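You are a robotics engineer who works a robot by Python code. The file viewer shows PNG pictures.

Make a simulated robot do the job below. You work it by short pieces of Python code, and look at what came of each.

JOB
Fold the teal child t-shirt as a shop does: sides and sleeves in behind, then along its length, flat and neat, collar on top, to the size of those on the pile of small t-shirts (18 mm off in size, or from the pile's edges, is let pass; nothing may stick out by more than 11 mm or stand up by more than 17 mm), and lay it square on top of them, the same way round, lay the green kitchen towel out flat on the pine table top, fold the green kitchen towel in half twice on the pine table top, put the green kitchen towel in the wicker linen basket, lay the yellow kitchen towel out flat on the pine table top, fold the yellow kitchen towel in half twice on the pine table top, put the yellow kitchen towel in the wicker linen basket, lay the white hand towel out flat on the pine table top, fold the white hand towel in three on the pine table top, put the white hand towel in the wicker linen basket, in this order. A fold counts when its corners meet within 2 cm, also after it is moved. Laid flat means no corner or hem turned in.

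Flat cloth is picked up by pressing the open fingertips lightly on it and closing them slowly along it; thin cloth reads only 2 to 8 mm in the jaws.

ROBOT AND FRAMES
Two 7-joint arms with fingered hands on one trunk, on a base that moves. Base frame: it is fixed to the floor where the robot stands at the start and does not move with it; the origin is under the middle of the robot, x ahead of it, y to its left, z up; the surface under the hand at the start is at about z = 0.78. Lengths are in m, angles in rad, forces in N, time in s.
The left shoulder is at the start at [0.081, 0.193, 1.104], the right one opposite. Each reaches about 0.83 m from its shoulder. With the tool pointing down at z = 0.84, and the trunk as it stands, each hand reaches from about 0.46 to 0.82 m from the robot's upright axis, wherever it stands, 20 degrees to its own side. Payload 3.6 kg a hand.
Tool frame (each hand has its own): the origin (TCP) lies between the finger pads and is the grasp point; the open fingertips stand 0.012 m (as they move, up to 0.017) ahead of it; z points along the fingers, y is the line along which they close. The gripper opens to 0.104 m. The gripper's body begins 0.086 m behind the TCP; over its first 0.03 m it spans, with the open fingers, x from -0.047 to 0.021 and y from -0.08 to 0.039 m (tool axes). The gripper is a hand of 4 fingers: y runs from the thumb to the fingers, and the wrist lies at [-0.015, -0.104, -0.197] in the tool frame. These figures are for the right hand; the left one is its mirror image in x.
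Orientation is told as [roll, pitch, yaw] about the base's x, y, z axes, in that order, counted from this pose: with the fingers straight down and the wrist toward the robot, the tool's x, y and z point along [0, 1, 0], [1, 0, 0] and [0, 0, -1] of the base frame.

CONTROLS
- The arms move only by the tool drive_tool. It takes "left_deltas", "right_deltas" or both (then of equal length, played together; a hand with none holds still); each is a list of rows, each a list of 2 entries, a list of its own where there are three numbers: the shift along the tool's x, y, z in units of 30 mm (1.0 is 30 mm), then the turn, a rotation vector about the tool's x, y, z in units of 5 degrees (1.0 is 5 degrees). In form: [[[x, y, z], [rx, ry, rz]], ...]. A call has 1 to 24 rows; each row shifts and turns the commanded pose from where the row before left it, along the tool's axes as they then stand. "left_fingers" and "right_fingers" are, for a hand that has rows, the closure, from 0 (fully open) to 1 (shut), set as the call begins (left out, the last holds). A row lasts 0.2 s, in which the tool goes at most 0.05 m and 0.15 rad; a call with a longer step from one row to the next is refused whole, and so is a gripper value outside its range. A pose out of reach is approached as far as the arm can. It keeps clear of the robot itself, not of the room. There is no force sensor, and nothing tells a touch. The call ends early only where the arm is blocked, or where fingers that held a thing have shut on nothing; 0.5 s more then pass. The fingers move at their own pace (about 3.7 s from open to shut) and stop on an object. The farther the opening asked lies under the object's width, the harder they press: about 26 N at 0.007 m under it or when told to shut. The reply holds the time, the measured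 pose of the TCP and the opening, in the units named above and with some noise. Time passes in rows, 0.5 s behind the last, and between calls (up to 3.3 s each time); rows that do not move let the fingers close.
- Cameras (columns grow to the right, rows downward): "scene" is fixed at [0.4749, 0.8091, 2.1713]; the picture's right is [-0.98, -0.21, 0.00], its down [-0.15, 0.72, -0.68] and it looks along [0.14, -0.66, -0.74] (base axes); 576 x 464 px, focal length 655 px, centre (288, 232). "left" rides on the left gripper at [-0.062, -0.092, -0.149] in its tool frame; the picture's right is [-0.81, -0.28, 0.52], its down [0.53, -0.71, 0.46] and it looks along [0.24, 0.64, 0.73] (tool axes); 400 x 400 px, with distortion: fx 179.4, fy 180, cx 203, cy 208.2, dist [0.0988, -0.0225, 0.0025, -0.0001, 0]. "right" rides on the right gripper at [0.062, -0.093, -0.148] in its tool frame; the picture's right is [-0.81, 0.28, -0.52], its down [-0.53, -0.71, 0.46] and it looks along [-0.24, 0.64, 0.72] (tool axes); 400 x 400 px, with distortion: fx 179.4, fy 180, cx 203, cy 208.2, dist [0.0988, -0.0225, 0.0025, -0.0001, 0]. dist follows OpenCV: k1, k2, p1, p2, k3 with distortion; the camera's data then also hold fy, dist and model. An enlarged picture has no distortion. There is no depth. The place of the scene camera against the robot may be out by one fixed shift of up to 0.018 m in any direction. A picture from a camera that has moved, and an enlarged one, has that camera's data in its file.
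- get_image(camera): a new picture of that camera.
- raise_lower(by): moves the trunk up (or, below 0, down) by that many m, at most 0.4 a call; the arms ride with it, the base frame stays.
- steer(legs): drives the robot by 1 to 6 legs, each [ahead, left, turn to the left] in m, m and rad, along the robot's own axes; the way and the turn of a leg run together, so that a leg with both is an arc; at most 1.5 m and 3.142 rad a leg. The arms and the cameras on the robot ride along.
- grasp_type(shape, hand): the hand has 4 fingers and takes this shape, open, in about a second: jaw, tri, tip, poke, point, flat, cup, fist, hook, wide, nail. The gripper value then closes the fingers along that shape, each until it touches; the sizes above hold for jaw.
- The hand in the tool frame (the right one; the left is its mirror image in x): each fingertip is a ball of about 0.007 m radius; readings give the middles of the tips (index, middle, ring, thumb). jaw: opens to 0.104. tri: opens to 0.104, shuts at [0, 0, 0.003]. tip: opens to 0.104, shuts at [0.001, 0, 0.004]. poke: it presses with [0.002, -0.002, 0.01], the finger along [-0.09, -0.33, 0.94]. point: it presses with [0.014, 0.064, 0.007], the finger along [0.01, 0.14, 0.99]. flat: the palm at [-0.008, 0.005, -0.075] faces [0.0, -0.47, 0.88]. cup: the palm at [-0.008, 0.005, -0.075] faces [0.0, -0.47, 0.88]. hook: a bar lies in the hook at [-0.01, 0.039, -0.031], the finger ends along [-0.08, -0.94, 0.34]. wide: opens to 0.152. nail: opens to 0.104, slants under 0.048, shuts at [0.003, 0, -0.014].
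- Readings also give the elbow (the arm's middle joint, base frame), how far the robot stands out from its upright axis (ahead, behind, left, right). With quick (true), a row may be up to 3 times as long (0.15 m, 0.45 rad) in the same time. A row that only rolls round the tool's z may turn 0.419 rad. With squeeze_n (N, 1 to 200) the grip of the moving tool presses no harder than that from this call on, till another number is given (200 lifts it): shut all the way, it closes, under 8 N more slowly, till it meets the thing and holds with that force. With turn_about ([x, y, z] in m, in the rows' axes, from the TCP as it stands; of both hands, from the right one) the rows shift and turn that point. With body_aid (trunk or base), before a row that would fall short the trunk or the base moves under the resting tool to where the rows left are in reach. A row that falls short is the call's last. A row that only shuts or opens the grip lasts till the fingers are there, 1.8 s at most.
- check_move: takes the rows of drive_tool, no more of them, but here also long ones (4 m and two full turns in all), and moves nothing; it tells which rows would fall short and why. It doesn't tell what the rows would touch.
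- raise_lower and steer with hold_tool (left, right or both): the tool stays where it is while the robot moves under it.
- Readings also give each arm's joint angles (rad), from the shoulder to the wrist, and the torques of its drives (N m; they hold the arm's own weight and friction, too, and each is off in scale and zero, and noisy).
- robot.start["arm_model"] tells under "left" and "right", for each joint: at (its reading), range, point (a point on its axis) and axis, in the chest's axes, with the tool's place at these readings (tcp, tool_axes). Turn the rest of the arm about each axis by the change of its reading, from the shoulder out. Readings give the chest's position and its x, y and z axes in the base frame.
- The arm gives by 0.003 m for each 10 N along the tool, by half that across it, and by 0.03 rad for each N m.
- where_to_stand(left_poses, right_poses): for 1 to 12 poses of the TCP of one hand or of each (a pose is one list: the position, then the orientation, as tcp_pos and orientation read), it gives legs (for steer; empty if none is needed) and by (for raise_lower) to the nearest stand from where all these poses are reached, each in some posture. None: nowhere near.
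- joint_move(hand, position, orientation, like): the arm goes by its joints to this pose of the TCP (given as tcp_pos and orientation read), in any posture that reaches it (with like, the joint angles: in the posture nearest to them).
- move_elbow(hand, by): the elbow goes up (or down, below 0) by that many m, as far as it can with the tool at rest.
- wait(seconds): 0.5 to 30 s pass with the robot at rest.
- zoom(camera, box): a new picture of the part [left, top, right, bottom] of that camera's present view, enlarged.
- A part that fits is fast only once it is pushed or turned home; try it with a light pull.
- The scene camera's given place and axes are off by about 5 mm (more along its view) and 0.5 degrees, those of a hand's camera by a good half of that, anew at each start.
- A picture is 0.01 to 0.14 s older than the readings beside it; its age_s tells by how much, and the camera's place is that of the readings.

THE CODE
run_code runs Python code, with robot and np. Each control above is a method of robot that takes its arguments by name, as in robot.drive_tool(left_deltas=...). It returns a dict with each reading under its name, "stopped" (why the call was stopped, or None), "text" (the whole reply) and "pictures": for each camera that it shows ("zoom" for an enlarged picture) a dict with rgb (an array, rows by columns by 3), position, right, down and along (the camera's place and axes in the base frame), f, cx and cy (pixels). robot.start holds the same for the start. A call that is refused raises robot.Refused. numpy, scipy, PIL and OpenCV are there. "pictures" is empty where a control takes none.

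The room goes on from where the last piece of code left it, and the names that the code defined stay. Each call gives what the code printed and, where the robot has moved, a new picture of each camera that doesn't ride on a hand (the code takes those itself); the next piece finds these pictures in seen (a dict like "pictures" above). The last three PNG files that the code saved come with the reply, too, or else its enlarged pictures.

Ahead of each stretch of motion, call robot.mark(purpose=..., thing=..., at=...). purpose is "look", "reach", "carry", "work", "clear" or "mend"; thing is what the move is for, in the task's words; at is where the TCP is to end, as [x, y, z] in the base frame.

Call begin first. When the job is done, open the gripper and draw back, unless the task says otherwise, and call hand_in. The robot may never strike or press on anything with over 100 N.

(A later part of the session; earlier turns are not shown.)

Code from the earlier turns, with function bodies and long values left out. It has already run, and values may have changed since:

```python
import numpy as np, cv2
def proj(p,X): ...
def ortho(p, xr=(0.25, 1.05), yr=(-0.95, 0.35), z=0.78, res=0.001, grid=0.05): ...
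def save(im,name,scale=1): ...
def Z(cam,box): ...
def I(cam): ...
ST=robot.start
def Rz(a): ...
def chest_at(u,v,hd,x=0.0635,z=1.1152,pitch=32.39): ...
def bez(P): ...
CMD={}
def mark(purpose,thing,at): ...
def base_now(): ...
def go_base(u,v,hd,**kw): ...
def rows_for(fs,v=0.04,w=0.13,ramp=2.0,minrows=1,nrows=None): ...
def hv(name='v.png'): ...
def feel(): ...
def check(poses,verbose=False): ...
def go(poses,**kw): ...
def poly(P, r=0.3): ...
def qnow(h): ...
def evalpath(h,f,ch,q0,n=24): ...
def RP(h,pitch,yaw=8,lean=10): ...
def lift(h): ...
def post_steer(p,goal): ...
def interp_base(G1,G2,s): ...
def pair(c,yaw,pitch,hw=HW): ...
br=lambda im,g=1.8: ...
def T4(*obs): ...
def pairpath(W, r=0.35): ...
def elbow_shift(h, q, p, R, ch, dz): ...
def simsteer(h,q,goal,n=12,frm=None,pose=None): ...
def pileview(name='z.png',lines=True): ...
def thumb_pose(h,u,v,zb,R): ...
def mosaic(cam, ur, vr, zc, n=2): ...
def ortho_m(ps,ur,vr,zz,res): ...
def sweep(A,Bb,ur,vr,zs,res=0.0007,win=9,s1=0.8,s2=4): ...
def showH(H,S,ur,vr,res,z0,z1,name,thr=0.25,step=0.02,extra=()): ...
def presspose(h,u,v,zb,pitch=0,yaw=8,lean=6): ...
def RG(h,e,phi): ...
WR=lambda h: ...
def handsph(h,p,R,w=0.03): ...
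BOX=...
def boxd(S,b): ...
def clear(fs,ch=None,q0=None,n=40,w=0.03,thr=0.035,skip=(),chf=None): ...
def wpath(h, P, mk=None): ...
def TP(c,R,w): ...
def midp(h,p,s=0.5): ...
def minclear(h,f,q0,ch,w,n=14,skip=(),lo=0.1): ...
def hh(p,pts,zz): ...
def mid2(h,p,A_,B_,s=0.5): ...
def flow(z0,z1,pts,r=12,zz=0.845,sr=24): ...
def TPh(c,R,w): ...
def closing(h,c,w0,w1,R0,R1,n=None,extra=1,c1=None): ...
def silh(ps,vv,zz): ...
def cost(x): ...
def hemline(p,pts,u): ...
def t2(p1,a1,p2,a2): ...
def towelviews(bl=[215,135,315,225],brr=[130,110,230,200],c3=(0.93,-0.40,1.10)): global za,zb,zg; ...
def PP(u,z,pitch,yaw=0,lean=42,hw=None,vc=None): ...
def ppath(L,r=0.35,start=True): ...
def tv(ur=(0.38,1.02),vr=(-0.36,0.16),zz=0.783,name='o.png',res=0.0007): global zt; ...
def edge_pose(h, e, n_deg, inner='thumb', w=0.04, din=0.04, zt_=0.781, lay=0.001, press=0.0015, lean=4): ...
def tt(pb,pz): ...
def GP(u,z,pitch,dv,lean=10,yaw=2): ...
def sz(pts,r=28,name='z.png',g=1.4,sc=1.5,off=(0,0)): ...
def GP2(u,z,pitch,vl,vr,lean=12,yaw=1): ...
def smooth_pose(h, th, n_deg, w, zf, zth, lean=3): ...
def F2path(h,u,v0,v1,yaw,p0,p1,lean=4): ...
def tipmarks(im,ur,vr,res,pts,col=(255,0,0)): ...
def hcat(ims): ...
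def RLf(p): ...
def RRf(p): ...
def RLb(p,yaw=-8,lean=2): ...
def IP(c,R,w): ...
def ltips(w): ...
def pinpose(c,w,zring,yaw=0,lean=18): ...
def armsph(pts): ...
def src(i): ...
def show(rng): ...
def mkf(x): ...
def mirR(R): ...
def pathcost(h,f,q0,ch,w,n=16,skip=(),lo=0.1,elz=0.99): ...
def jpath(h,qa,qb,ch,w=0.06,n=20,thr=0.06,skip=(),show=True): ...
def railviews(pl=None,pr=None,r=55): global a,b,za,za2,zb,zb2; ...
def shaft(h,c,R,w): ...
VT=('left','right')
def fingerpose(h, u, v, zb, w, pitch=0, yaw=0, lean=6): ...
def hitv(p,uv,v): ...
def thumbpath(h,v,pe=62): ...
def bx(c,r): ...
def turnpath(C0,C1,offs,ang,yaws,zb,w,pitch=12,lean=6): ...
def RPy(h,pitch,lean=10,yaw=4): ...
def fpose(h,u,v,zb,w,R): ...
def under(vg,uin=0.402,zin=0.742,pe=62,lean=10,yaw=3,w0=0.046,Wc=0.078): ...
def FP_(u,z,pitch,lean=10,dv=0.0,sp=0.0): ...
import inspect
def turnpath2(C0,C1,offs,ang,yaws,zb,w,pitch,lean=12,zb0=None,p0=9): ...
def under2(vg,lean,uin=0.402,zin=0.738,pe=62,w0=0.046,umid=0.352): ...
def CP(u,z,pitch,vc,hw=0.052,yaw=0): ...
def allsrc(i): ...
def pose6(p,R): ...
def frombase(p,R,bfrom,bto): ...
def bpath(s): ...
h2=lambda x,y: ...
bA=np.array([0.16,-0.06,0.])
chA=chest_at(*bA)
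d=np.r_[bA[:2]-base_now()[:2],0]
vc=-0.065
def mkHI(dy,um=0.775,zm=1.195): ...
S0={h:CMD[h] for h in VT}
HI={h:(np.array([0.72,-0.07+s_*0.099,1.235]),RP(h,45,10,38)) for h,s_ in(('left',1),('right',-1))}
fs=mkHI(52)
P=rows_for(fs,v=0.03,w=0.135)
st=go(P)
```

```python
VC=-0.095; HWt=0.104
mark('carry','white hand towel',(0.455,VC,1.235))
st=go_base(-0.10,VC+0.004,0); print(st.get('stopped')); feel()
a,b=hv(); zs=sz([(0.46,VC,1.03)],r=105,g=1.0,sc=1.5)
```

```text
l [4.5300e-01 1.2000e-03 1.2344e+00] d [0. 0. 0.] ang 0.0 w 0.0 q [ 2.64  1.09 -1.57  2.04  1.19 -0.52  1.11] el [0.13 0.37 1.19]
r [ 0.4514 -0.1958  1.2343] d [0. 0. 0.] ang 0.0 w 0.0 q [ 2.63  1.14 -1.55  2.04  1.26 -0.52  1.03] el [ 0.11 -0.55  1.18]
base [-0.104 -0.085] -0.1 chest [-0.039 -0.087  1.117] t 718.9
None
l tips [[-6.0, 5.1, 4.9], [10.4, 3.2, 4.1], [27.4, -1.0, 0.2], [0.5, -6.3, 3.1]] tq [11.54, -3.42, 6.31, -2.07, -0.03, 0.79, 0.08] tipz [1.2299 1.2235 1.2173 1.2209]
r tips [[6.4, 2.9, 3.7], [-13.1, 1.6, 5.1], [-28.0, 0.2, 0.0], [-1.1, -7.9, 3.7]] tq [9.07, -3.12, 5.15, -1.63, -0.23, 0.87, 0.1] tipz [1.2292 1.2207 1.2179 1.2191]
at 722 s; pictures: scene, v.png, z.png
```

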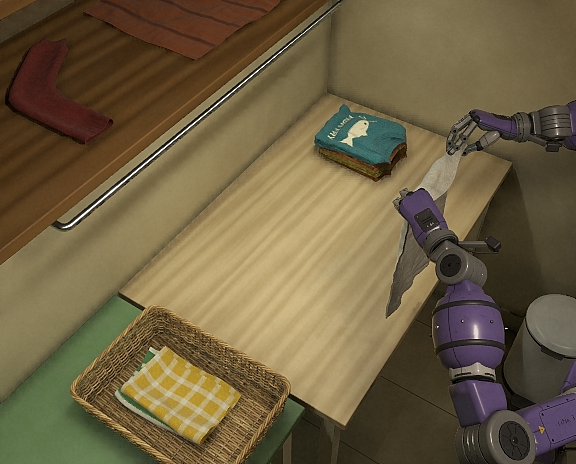

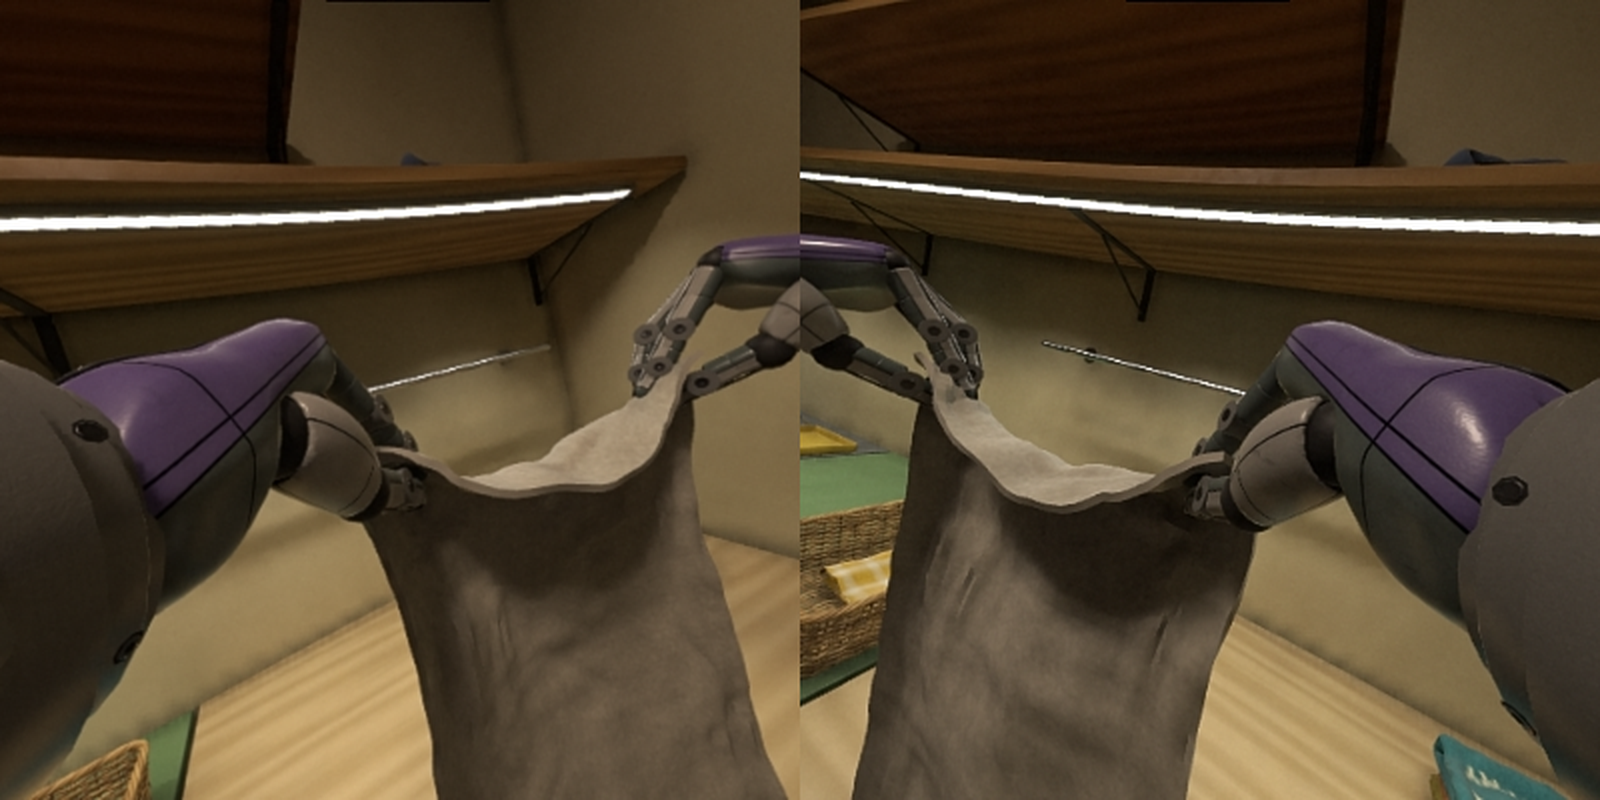

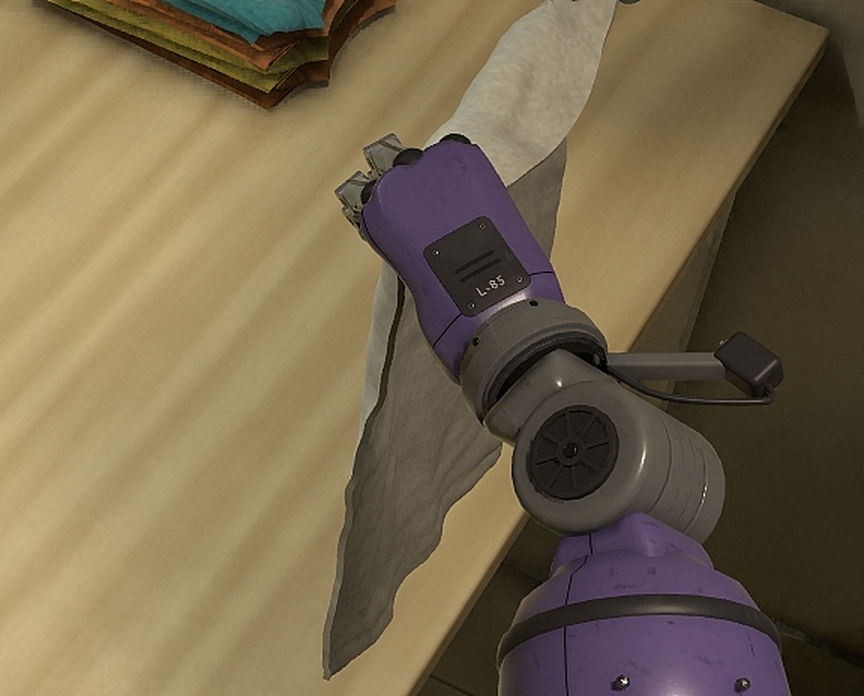

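```python
VC=-0.093; HWt=0.1035
fs=ppath([PP(0.378,1.225,25),PP(0.378,1.10,8),PP(0.535,0.925,-30,lean=50)],0.35)
q=clear(fs,w=0,thr=0.05)
P=rows_for(fs,v=0.026,w=0.12); print(len(P['left']))
mark('work','white hand towel',(0.85,VC,0.813))
st=go(P); feel()
a,b=hv(); zs=sz([(0.5,VC,0.88)],r=70,g=1.1,sc=1.6)
```

```text
left err 0.0 margin 0.23 (0.3, 1) q [ 2.13  0.7  -1.67  1.2   2.14 -0.94  0.8 ] el [0.24 0.28 1.1 ] | 
right err 0.0 margin 0.24 (0.3, 1) q [ 2.13  0.71 -1.66  1.18  2.15 -0.96  0.77] el [ 0.23 -0.46  1.1 ] | 
  arms apart 0.166@0.00 #0 #0
19
l [0.5344 0.0112 0.926 ] d [-0.6  0.7  1. ] ang 0.2 w 0.0 q [ 2.06  0.7  -1.54  1.2   2.04 -0.98  0.84] el [0.23 0.28 1.09]
r [ 0.5345 -0.1963  0.9258] d [-0.5  0.2  0.8] ang 0.5 w 0.0 q [ 2.06  0.71 -1.54  1.19  2.05 -0.99  0.81] el [ 0.23 -0.46  1.09]
base [-0.104 -0.085] -0.1 chest [-0.04  -0.087  1.117] t 727.4
l tips [[-6.0, 5.1, 4.9], [9.9, 4.2, 4.8], [27.4, -1.0, 0.2], [1.0, -5.6, 2.6]] tq [18.1, 0.14, 6.56, 0.21, 0.67, 0.47, 0.05] tipz [0.9177 0.9077 0.9012 0.9197]
r tips [[6.4, 2.9, 3.7], [-13.1, 1.6, 5.1], [-28.0, 0.2, 0.0], [-1.1, -7.9, 3.7]] tq [14.89, 0.83, 5.24, 1.2, 0.42, 0.48, 0.08] tipz [0.9196 0.9064 0.9001 0.9199]
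at 729 s; pictures: scene, v.png, z.png
```

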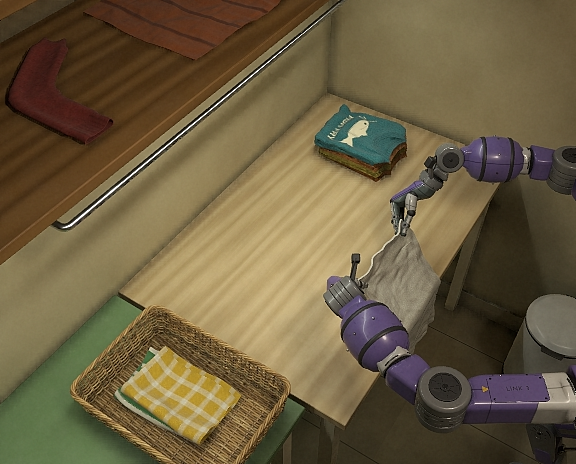

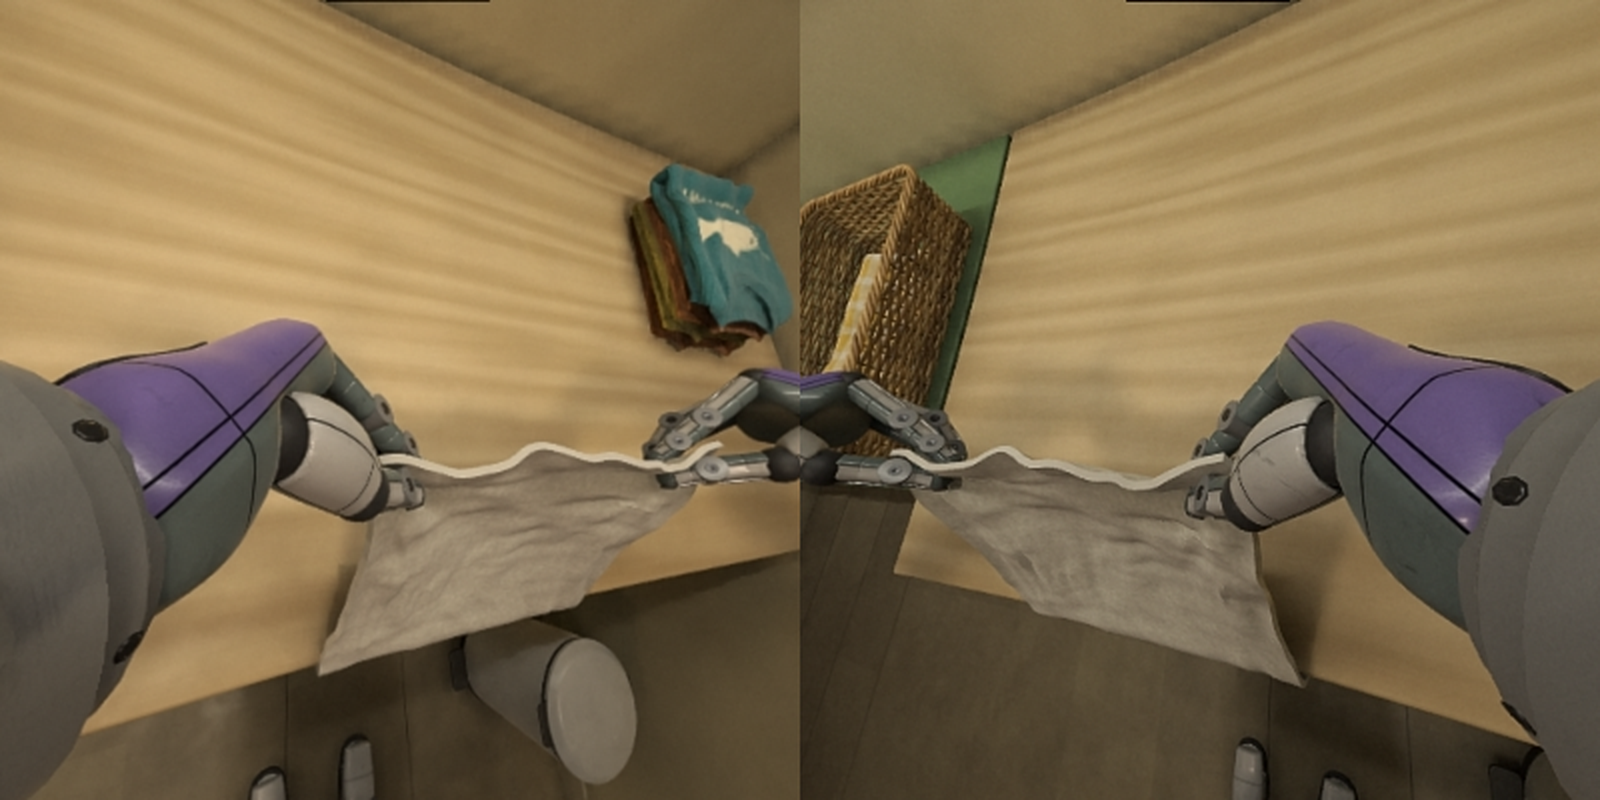

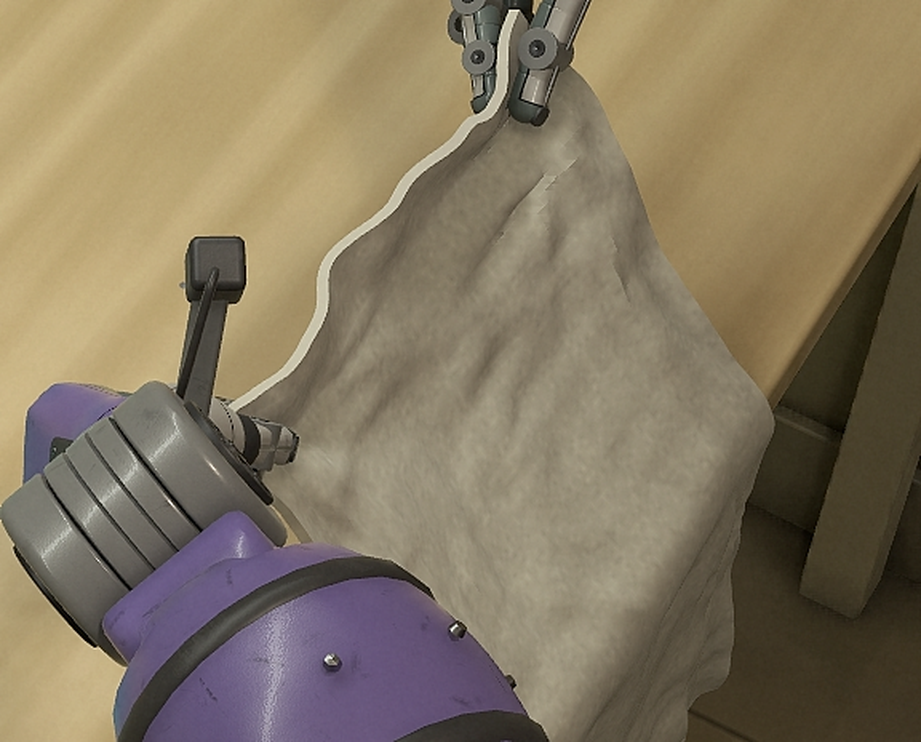

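```python
st=go_base(0.14,-0.089,0); print(st.get('stopped')); feel()
a,b=hv(); zt=tv(ur=(0.36,0.92),vr=(-0.30,0.12))
```

```text
l [0.7813 0.0076 0.9258] d [0. 0. 0.] ang 0.0 w 0.0 q [ 2.06  0.7  -1.54  1.2   2.04 -0.98  0.84] el [0.48 0.28 1.09]
r [ 0.7817 -0.2003  0.926 ] d [0. 0. 0.] ang 0.0 w 0.0 q [ 2.06  0.71 -1.53  1.17  2.06 -1.01  0.8 ] el [ 0.48 -0.46  1.09]
base [ 0.142 -0.089] -0.2 chest [ 0.207 -0.091  1.117] t 731.2
None
l tips [[-6.0, 5.1, 4.9], [9.9, 4.2, 4.8], [27.4, -1.0, 0.2], [1.0, -5.6, 2.6]] tq [17.68, 0.94, 6.4, 0.46, 0.64, 0.49, 0.03] tipz [0.9175 0.9075 0.901  0.9195]
r tips [[6.4, 2.9, 3.7], [-13.1, 1.6, 5.1], [-28.0, 0.2, 0.0], [-1.1, -7.9, 3.7]] tq [14.52, 0.02, 5.28, 1.09, 0.43, 0.47, 0.06] tipz [0.9198 0.9067 0.9003 0.9202]
at 731 s; pictures: scene, v.png, o.png
```

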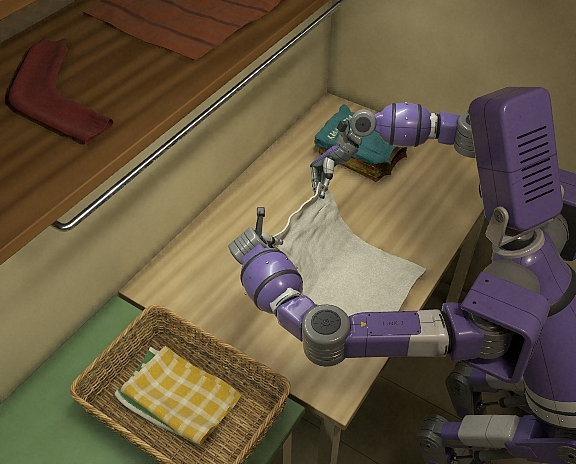

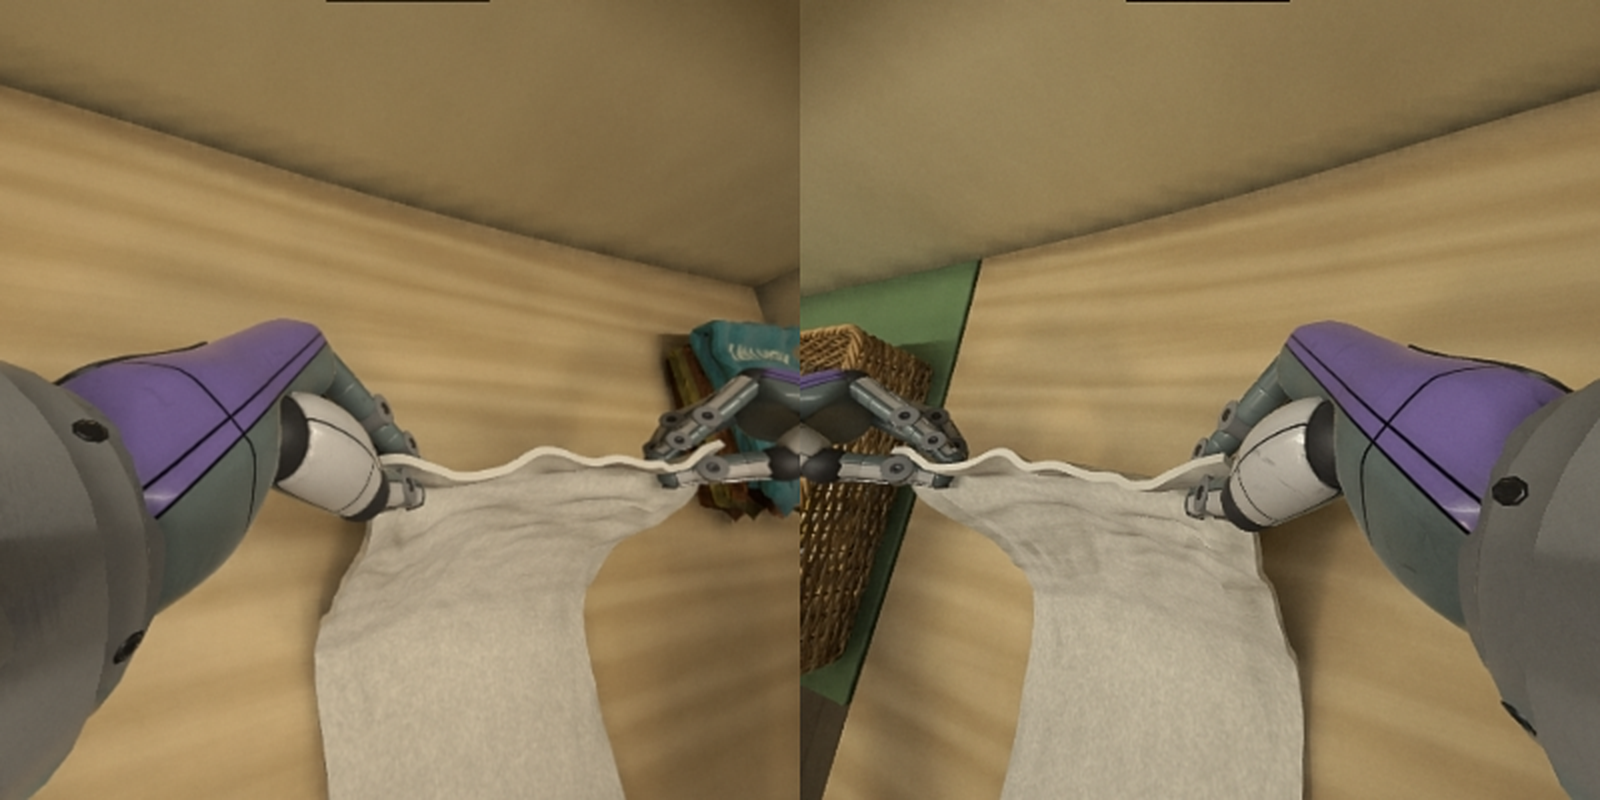

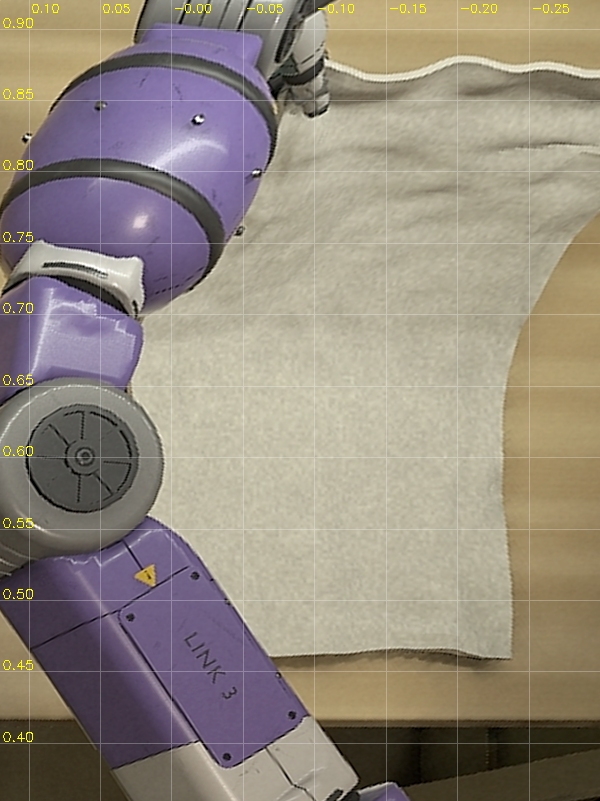

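```python
VC=-0.097; HWt=0.1045
fs=ppath([PP(0.827,0.848,-20,lean=48),PP(0.846,0.8135,-12,lean=44)],0.4)
q=clear(fs,w=0,thr=0.05)
for h in VT:
    p,R=fs[h](1); print((np.array(ST[h+'_fingertips'])@R.T+p)[:,2].round(4)-0.007)
st=go(rows_for(fs,v=0.016,w=0.08)); feel()
a,b=hv(); zt=tv(ur=(0.38,0.94),vr=(-0.30,0.12))
oa=ortho(a,(0.68,0.92),(-0.28,0.08),0.783,0.0006,0.02); ob=ortho(b,(0.68,0.92),(-0.28,0.08),0.783,0.0006,0.02); save(br(np.vstack([oa,ob]),1.1),'h.png',1.3)
```

```text
left err 0.0 margin 0.58 (1.0, 4) q [ 1.84  0.52 -1.49  0.88  1.99 -0.7   0.39] el [0.5  0.23 1.03] | table 0.005@1.00#2
right err 0.0 margin 0.56 (1.0, 4) q [ 1.84  0.53 -1.48  0.86  2.   -0.72  0.36] el [ 0.5  -0.42  1.03] | table 0.005@1.00#2
  arms apart 0.180@0.00 #0 #0
[0.8061 0.7955 0.7879 0.8052]
[0.8076 0.7937 0.7874 0.8048]
l [0.8452 0.0076 0.8134] d [-0.8  0.1 -0.1] ang 0.3 w 0.0 q [ 1.84  0.52 -1.48  0.9   1.96 -0.7   0.42] el [0.5  0.23 1.03]
r [ 0.8467 -0.2014  0.8136] d [0.7 0.1 0.1] ang 0.3 w 0.0 q [ 1.82  0.52 -1.43  0.86  1.96 -0.73  0.37] el [ 0.5  -0.42  1.02]
base [ 0.143 -0.089] -0.2 chest [ 0.207 -0.091  1.117] t 734.7
l tips [[-6.0, 5.1, 4.9], [9.9, 4.2, 4.8], [27.4, -1.0, 0.2], [1.0, -5.6, 2.6]] tq [18.99, 2.61, 4.81, 0.65, 0.49, 0.64, -0.05] tipz [0.8059 0.7954 0.7879 0.805 ]
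r tips [[6.4, 2.9, 3.7], [-13.1, 1.6, 5.1], [-28.0, 0.2, 0.0], [-1.1, -7.9, 3.7]] tq [15.78, 2.39, 4.37, 1.7, 0.23, 0.57, 0.06] tipz [0.8077 0.7938 0.7875 0.8049]
at 735 s; pictures: scene, v.png, o.png, h.png
```

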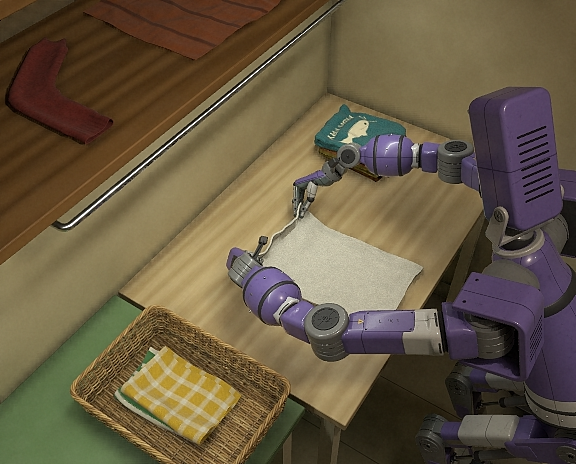

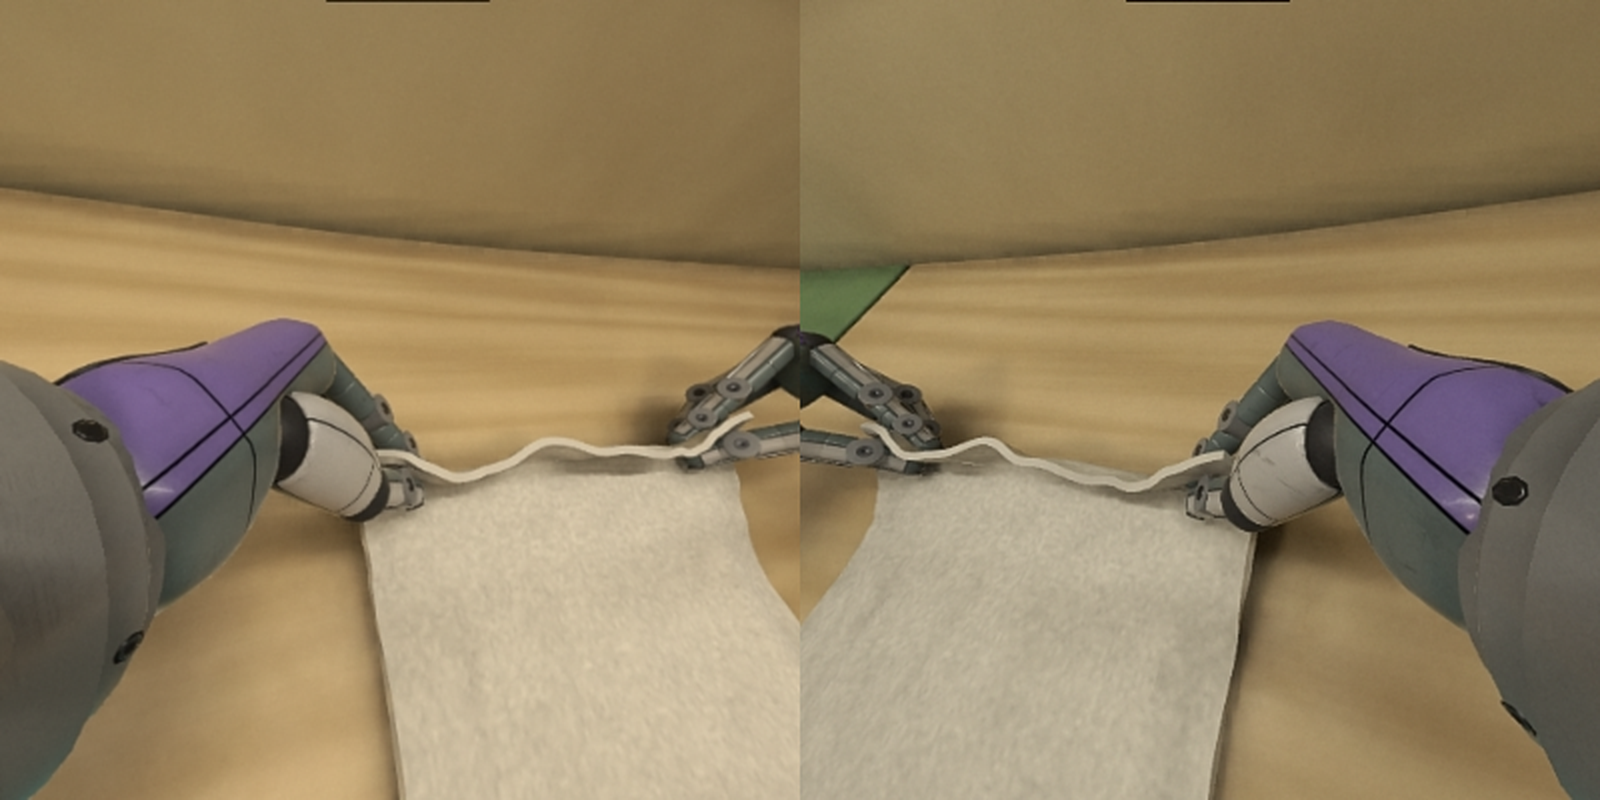

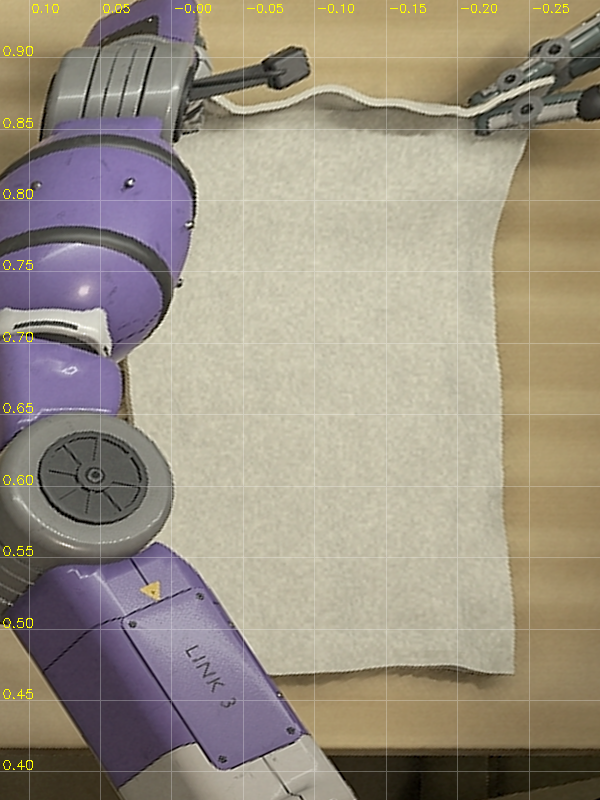

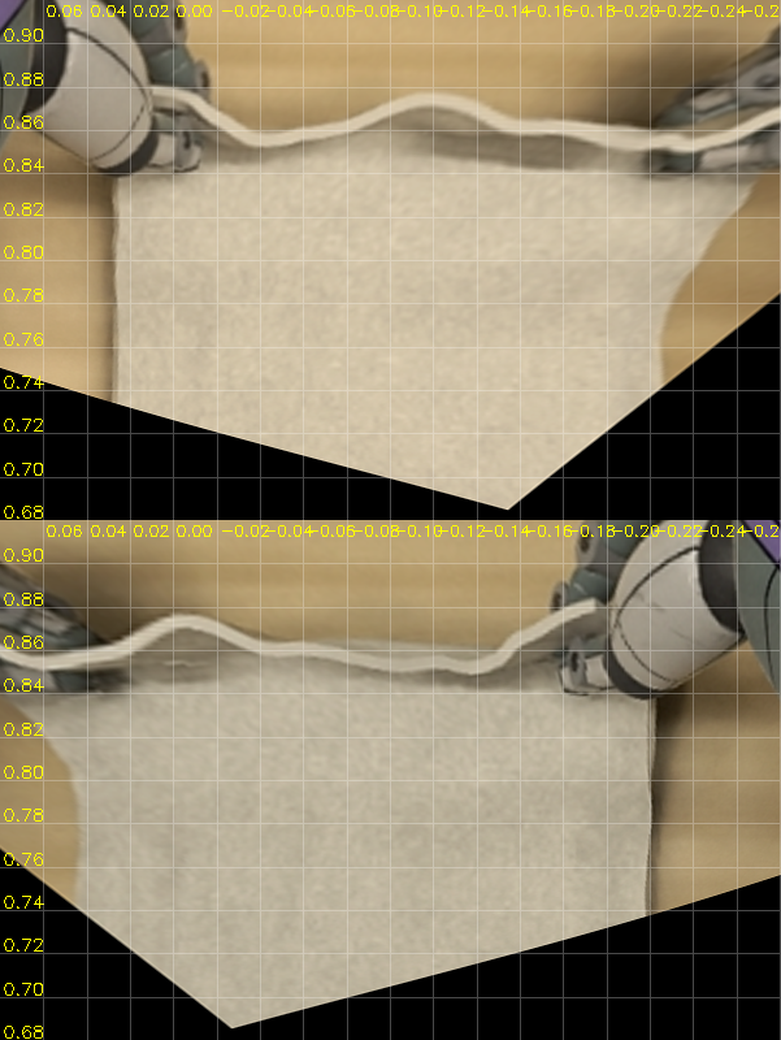

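```python
mark('clear','white hand towel',(0.875,VC,0.82))
th={h:CMD[h][0]+CMD[h][1]@np.array([0,-0.0078,0.003]) for h in VT}; print(th)
P={h:closing(h,th[h],0.0,0.046,CMD[h][1],RP(h,14,0,22),n=9,extra=1,c1=th[h]+[0.008,0,-0.004]) for h in VT}
st=go(P,lw=0.046,rw=0.046); feel()
a,b=hv(); zt=tv(ur=(0.38,0.94),vr=(-0.30,0.12))
```

```text
{'left': array([0.83792177, 0.00541602, 0.81301085]), 'right': array([ 0.83792177, -0.19941602,  0.81301085])}
l [0.8748 0.0069 0.8195] d [-0.3  0.3  0.3] ang 0.2 w 0.046 q [ 1.99  0.56 -1.79  1.22  0.86 -0.39  1.3 ] el [0.5  0.24 1.06]
r [ 0.8754 -0.2004  0.8186] d [ 0.2  0.1 -0.6] ang 0.2 w 0.046 q [ 1.99  0.58 -1.81  1.21  0.9  -0.37  1.25] el [ 0.5  -0.43  1.06]
base [ 0.143 -0.089] -0.2 chest [ 0.207 -0.091  1.117] t 737.9
l tips [[-6.2, 30.4, 3.6], [11.0, 29.5, 3.8], [26.7, 31.2, 0.6], [-0.2, -30.7, 2.7]] tq [18.34, 0.16, 6.03, 0.07, 0.04, 0.61, 0.08] tipz [0.8189 0.8122 0.8097 0.8027]
r tips [[6.1, 30.5, 3.8], [-11.3, 30.5, 4.1], [-28.0, 31.6, 0.6], [0.8, -30.9, 3.1]] tq [14.75, -0.07, 5.33, 0.24, -0.25, 0.71, 0.13] tipz [0.8178 0.8111 0.8084 0.8017]
at 738 s; pictures: scene, v.png, o.png
```

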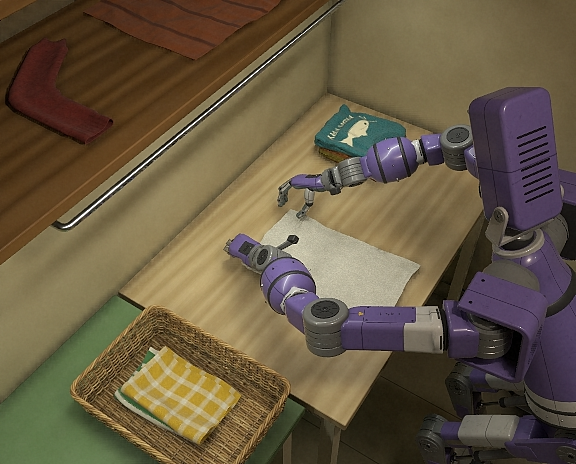

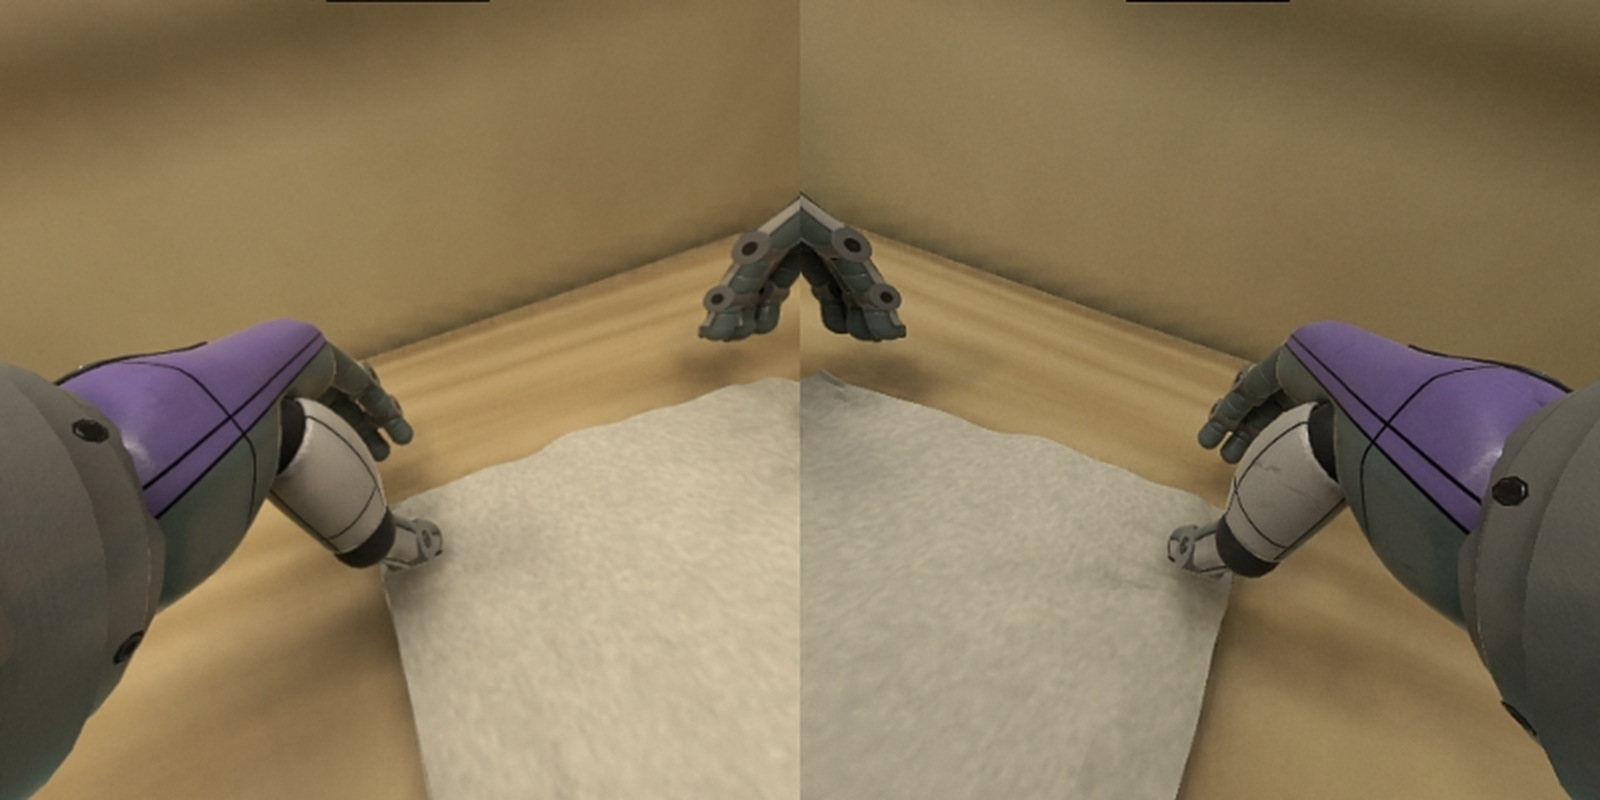

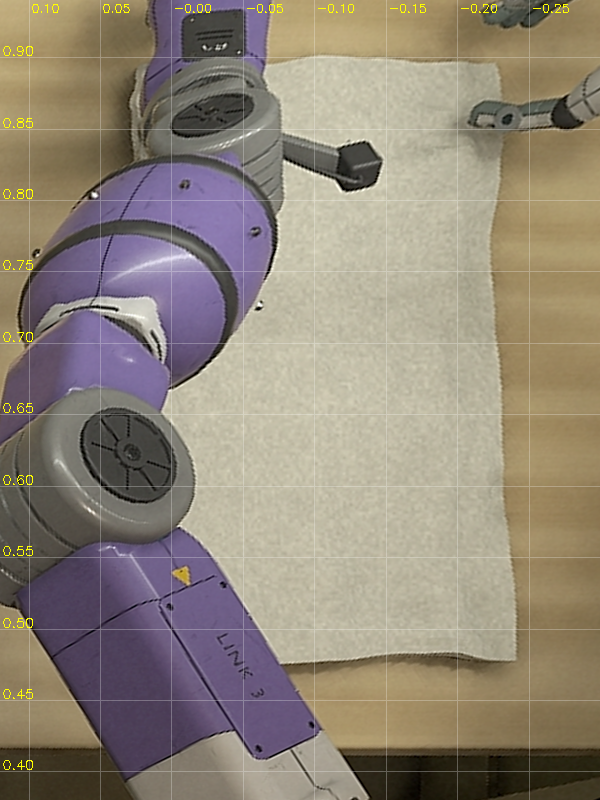

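```python
UP={h:(np.array([0.765,-0.108+s_*0.10,0.868]),RPy(h,0)) for h,s_ in(('left',1),('right',-1))}
fs={h:poly([CMD[h],(CMD[h][0]+[-0.005,0,0.05],bez([CMD[h],UP[h]])(0.3)[1]),UP[h]],0.45) for h in VT}
q=clear(fs,w=0.046,thr=0.04,skip=('table',))
st=go(rows_for(fs,v=0.03),quiet=True)
a1,b1=I('left'),I('right')
mark('reach','white hand towel',(0.495,-0.108,0.795))
st=go_base(-0.115,-0.105,0); print(st.get('stopped'))
a,b=hv(); zt=tv(ur=(0.40,0.94),vr=(-0.30,0.12),zz=0.786)
oa=ortho(a,(0.42,0.66),(-0.28,0.08),0.786,0.0006,0.02); ob=ortho(b,(0.42,0.66),(-0.28,0.08),0.786,0.0006,0.02)
oa1=ortho(a1,(0.70,0.94),(-0.28,0.08),0.786,0.0006,0.02); ob1=ortho(b1,(0.70,0.94),(-0.28,0.08),0.786,0.0006,0.02)
save(br(np.hstack([np.vstack([oa1,oa]),np.vstack([ob1,ob])]),1.1),'h.png',1.3)
```

```text
left err 0.0 margin 0.66 (1.0, 3) q [ 2.27  0.65 -1.91  1.67  1.09 -0.85  1.27] el [0.49 0.27 1.13] | 
right err 0.0 margin 0.63 (1.0, 3) q [ 2.29  0.72 -1.93  1.69  1.13 -0.81  1.19] el [ 0.47 -0.47  1.13] | 
  arms apart 0.086@1.00 #12 #12
l [ 0.5077 -0.0224  0.8683] d [0. 0. 0.] ang 0.0 w 0.046 q [ 2.27  0.65 -1.92  1.68  1.09 -0.84  1.27] el [0.23 0.25 1.13]
r [ 0.5089 -0.2223  0.8682] d [0. 0. 0.] ang 0.0 w 0.046 q [ 2.28  0.72 -1.93  1.69  1.12 -0.81  1.2 ] el [ 0.22 -0.49  1.13]
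base [-0.113 -0.104] 0.3 chest [-0.049 -0.107  1.118] t 742.0
None
at 742 s; pictures: scene, v.png, o.png, h.png
```

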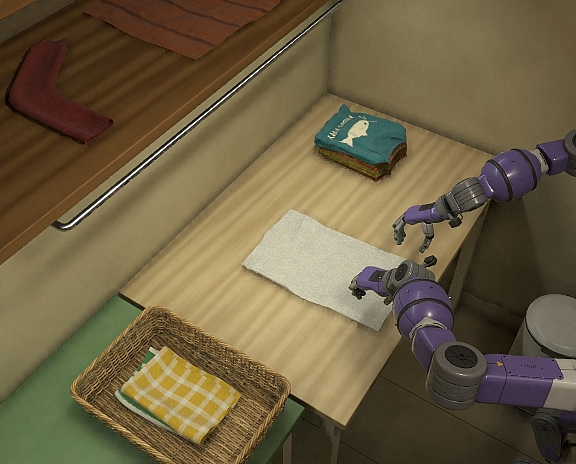

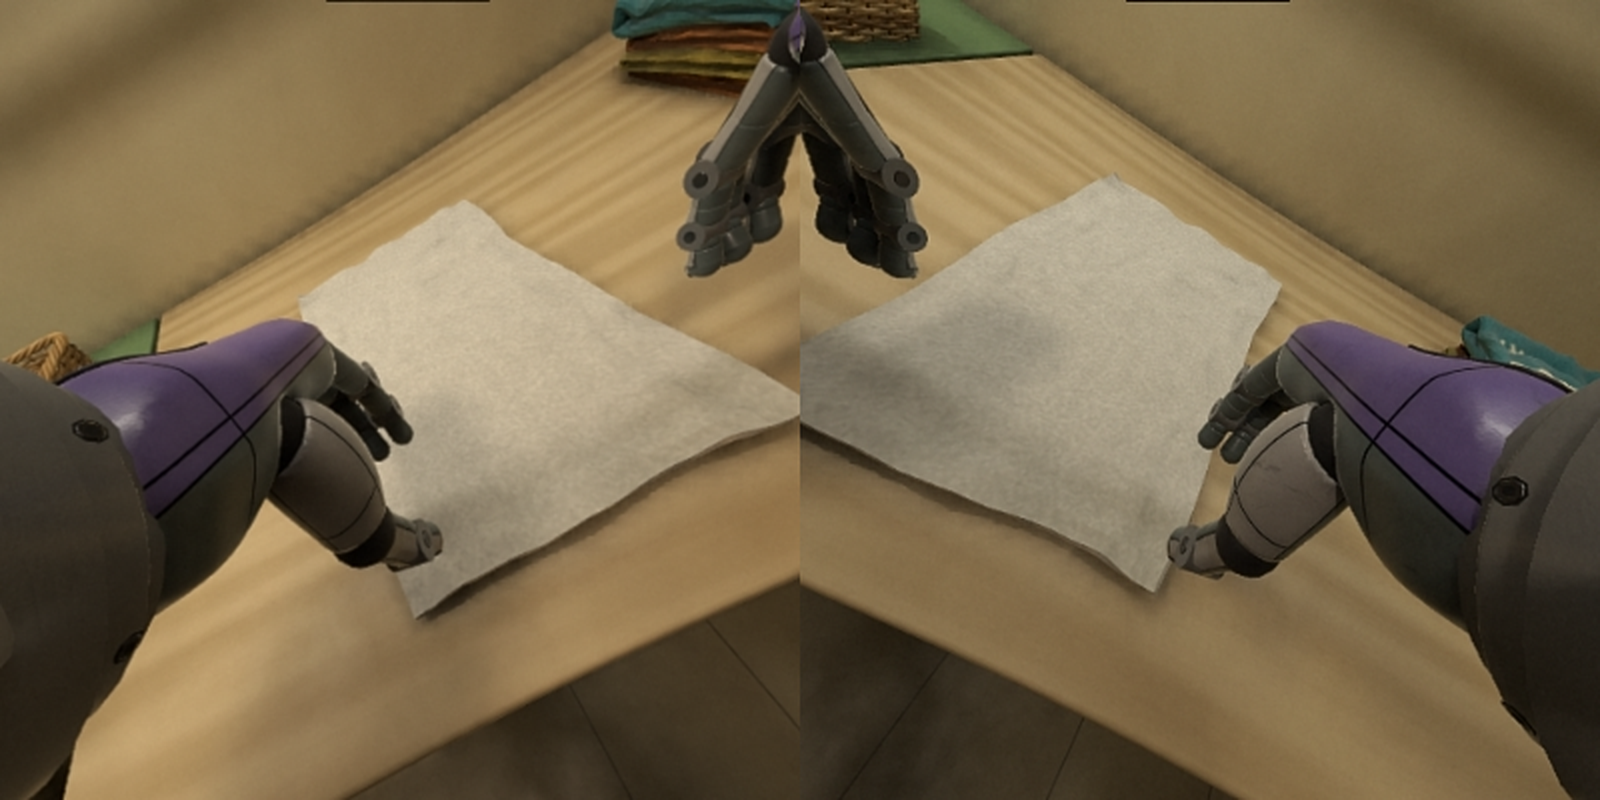

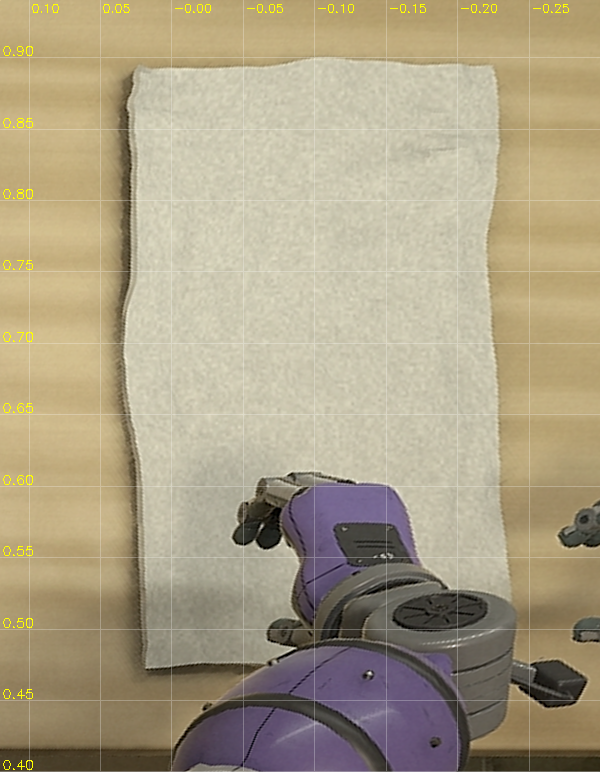

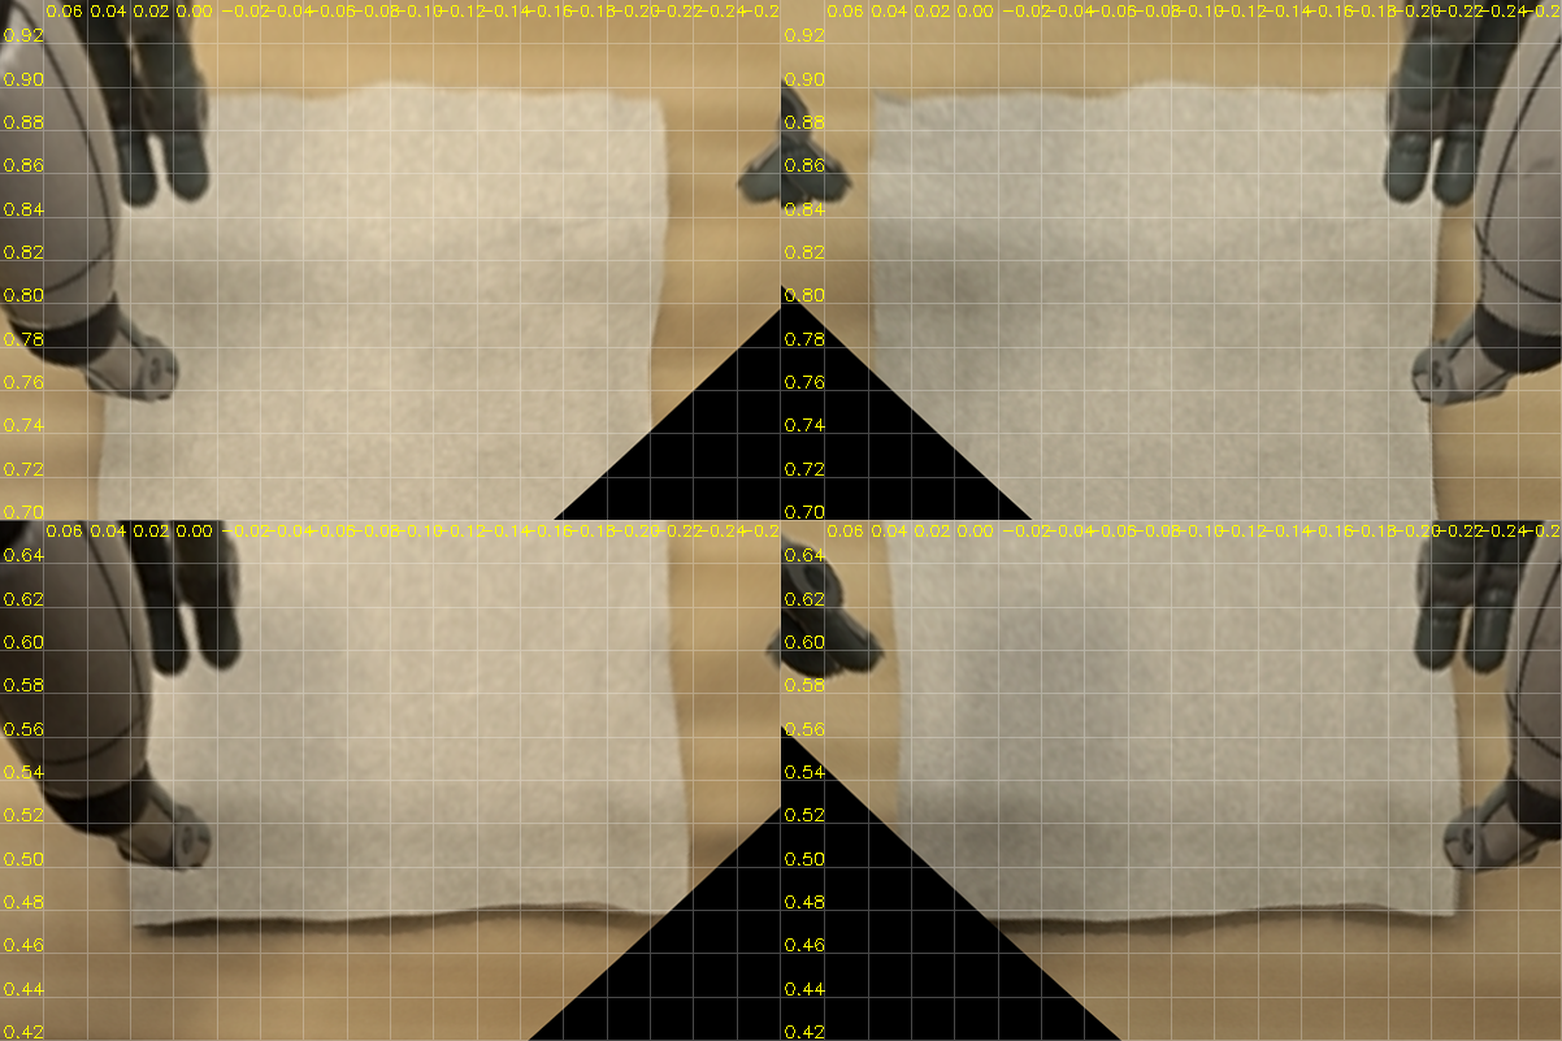

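```python
s=I('scene')
CN={'NL':(0.473,0.018),'NR':(0.478,-0.235),'FL':(0.894,0.03),'FR':(0.894,-0.226)}
ims=[];ZZ={}
for k,c in CN.items():
    X=np.array([*c,0.787]); row=[]
    for cam,p,r in (('left',a,18),('right',b,18),('scene',s,12)):
        px=proj(p,X)[0]; px=np.clip(px,r+1,(400 if cam!='scene' else 464)-r-1) if cam!='scene' else px
        z=Z(cam,bx(px,r)); ZZ[k,cam]=z
        import cv2
        im=cv2.resize(z['rgb'],(400,int(400*z['rgb'].shape[0]/z['rgb'].shape[1]))); pad=np.zeros((400,400,3),np.uint8); pad[:im.shape[0]]=im[:400]; row.append(pad)
    ims.append(np.vstack(row))
save(br(np.hstack(ims),1.15),'z1.png',1); print(ZZ['NL','scene']['rgb'].shape)
```

```text
(464, 576, 3)
at 742 s; pictures: z1.png
```

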